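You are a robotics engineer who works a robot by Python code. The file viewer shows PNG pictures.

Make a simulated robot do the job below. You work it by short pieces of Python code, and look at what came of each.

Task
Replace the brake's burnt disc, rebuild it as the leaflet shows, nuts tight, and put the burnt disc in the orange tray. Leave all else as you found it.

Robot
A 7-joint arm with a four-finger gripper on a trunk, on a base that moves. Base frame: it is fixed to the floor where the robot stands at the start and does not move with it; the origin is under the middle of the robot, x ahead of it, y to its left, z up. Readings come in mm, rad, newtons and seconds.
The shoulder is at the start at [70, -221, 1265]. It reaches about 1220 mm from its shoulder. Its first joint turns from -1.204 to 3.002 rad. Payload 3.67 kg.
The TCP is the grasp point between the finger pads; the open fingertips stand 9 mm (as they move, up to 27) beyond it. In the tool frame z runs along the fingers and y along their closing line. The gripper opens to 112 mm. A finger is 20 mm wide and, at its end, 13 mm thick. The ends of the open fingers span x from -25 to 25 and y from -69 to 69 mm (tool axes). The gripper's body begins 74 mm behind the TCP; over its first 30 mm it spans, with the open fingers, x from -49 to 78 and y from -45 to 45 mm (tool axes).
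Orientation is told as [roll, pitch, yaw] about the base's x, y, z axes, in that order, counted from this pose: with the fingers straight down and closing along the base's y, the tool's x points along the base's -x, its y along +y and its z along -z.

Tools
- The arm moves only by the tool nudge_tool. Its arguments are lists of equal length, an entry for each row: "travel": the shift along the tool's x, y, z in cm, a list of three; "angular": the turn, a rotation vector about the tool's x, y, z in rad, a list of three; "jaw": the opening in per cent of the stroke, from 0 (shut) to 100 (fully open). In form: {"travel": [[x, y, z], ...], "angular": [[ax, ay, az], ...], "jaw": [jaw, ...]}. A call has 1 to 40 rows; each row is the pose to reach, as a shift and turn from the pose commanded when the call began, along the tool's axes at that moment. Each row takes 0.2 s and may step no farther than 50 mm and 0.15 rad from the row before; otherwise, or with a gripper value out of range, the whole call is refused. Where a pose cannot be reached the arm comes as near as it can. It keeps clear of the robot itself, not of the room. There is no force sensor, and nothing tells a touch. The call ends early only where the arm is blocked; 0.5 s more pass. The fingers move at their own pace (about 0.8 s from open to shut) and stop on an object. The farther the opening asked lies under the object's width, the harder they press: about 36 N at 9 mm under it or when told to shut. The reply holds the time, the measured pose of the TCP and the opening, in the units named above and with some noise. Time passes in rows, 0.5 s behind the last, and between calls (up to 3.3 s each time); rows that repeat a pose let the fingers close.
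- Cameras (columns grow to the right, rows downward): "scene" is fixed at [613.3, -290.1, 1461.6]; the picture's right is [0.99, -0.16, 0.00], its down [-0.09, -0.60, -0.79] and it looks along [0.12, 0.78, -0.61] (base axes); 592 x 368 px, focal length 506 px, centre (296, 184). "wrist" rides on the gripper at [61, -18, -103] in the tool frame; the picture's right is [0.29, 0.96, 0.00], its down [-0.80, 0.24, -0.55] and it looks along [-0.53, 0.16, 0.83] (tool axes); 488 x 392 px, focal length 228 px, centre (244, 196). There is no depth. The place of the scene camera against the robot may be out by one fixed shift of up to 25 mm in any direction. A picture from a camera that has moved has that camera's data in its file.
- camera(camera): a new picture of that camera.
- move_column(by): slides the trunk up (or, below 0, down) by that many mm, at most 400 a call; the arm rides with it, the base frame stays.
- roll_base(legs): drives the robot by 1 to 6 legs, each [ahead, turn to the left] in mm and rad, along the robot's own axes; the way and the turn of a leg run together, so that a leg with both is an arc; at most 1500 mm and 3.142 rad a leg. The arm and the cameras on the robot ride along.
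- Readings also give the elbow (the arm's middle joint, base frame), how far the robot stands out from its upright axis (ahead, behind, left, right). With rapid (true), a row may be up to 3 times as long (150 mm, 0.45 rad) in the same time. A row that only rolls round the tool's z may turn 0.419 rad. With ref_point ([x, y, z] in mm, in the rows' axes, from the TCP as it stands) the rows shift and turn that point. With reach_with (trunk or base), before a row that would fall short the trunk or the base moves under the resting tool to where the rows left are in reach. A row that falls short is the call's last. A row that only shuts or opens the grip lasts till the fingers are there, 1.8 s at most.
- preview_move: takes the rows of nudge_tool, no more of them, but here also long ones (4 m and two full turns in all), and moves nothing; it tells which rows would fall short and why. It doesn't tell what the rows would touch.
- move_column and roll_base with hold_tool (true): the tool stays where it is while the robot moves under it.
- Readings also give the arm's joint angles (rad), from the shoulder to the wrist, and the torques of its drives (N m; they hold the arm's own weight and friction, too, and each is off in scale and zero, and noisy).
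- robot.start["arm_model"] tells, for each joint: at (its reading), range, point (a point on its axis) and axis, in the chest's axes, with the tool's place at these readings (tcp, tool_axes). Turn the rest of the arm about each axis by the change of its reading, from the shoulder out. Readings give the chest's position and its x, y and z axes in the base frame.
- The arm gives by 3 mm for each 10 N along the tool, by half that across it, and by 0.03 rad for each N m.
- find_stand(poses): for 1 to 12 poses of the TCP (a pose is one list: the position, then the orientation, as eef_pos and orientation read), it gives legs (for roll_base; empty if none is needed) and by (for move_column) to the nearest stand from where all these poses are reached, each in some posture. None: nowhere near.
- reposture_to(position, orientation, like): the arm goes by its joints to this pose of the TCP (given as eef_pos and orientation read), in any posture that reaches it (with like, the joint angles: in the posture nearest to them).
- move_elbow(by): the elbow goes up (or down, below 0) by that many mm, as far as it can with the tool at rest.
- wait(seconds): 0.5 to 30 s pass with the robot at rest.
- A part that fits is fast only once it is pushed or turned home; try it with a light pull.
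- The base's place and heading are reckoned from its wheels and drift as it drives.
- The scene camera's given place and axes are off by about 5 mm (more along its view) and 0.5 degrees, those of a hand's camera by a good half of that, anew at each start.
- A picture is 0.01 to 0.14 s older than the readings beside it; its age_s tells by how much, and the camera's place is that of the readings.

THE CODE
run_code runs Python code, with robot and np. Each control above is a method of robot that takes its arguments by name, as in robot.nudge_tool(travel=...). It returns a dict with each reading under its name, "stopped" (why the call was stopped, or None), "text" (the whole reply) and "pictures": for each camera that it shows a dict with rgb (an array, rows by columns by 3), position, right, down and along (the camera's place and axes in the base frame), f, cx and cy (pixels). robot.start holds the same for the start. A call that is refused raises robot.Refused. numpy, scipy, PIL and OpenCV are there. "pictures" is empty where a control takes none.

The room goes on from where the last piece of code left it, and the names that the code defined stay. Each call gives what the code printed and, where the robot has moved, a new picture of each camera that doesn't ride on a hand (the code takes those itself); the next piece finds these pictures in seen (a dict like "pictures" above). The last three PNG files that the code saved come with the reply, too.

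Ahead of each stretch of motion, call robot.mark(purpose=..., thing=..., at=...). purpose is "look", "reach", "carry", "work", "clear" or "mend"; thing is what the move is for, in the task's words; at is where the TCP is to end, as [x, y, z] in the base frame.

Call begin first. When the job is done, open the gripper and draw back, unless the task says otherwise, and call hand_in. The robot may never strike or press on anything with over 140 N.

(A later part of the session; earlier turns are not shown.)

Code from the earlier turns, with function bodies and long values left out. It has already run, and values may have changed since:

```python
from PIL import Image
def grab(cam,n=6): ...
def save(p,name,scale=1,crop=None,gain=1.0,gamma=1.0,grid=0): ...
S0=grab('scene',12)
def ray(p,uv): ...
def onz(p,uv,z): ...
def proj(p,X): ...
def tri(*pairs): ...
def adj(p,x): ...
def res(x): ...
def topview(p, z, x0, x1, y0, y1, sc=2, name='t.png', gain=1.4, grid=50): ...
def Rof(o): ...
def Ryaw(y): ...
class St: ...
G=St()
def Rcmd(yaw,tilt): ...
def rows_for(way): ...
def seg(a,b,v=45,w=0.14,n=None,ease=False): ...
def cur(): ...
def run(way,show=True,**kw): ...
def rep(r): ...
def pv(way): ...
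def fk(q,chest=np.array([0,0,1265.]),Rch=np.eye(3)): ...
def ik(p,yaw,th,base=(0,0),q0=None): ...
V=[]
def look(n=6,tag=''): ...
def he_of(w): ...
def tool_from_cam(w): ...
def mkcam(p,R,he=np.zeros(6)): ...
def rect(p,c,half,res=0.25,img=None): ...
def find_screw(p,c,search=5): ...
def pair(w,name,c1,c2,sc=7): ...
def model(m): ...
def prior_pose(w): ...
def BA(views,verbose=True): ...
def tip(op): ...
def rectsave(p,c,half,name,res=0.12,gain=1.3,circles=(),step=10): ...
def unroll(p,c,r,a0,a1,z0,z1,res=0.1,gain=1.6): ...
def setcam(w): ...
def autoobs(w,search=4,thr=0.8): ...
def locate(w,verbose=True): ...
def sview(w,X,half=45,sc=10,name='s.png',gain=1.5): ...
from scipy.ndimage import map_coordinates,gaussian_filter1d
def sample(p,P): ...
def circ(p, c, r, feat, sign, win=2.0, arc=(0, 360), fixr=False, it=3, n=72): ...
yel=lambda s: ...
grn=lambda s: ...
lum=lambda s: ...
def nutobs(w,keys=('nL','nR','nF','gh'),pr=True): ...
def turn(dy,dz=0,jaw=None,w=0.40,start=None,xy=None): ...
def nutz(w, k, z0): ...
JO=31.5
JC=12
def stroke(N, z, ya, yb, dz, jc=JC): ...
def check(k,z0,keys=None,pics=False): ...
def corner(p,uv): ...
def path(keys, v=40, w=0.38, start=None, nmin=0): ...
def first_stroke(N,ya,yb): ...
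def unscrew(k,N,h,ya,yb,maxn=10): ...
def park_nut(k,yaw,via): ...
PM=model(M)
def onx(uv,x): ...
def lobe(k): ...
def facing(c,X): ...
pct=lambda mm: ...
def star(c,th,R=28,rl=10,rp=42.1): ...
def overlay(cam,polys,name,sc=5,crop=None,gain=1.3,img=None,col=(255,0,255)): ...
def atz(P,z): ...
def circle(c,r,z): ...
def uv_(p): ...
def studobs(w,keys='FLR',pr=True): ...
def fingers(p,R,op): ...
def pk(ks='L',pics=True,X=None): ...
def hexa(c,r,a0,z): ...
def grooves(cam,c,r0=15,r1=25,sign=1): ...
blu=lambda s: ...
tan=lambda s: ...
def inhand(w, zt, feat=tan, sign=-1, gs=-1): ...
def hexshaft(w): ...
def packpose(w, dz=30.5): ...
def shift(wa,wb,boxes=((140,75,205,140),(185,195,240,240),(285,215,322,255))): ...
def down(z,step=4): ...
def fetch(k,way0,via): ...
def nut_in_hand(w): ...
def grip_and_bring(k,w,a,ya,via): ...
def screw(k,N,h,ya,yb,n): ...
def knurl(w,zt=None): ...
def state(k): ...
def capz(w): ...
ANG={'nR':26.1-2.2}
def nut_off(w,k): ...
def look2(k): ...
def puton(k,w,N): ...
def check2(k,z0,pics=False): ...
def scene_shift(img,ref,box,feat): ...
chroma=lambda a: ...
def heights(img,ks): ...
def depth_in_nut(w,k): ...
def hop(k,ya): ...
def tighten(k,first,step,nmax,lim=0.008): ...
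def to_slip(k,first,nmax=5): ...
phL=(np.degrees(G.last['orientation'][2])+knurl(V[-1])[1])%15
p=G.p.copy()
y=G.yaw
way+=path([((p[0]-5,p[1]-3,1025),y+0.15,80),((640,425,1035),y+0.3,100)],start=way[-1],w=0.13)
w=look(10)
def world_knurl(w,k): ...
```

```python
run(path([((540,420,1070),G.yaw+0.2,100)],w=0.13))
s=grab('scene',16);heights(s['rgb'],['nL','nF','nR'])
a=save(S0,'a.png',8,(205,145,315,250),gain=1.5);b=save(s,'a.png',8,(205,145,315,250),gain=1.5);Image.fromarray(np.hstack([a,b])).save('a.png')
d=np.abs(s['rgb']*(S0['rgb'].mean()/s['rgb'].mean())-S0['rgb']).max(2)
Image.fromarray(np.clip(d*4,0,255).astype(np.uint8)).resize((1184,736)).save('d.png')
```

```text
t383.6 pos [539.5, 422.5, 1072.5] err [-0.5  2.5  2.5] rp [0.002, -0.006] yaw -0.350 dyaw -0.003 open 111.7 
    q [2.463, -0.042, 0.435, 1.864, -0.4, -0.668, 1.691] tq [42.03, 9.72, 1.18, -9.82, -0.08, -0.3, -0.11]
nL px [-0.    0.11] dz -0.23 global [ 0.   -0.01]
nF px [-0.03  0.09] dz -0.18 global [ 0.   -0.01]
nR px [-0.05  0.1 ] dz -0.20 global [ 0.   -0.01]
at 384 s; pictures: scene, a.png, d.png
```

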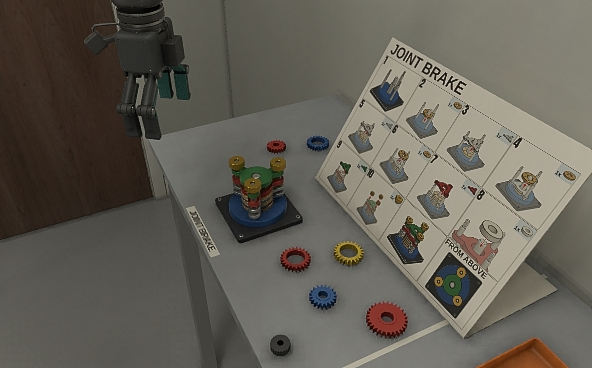

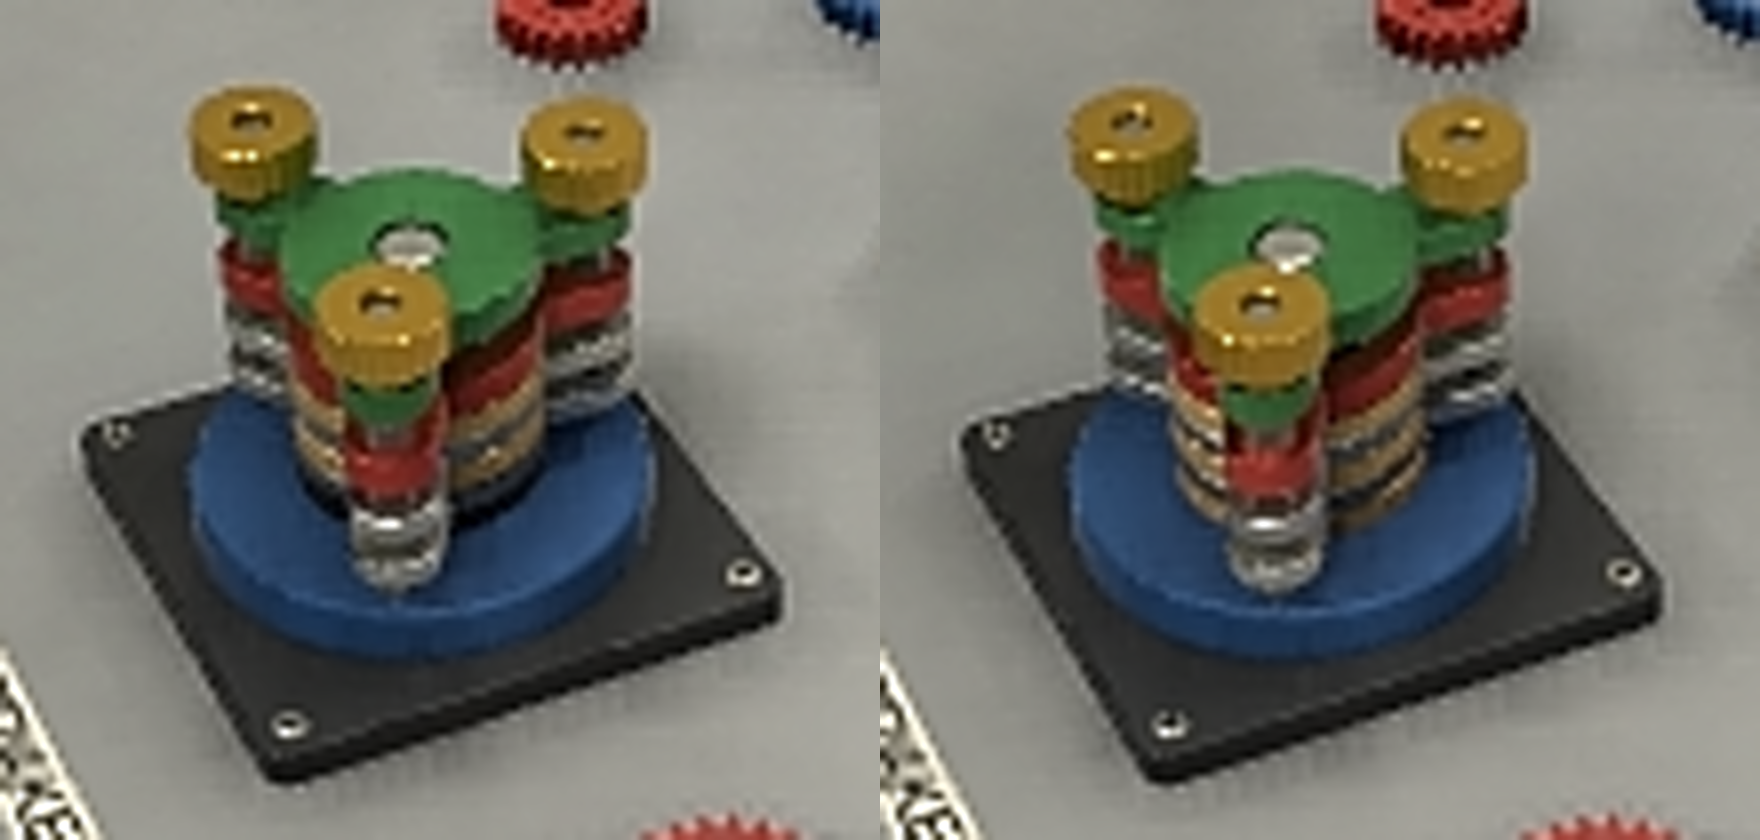

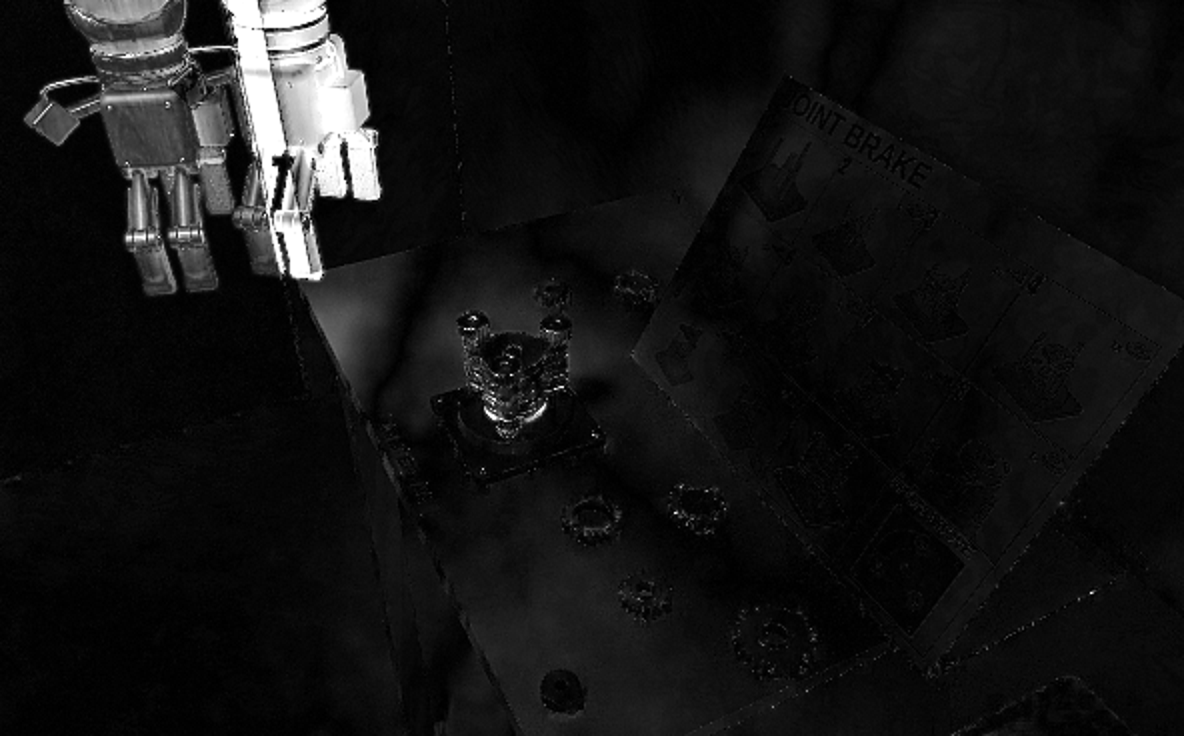

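Request:
hand_in()

```text
Handed in.
```

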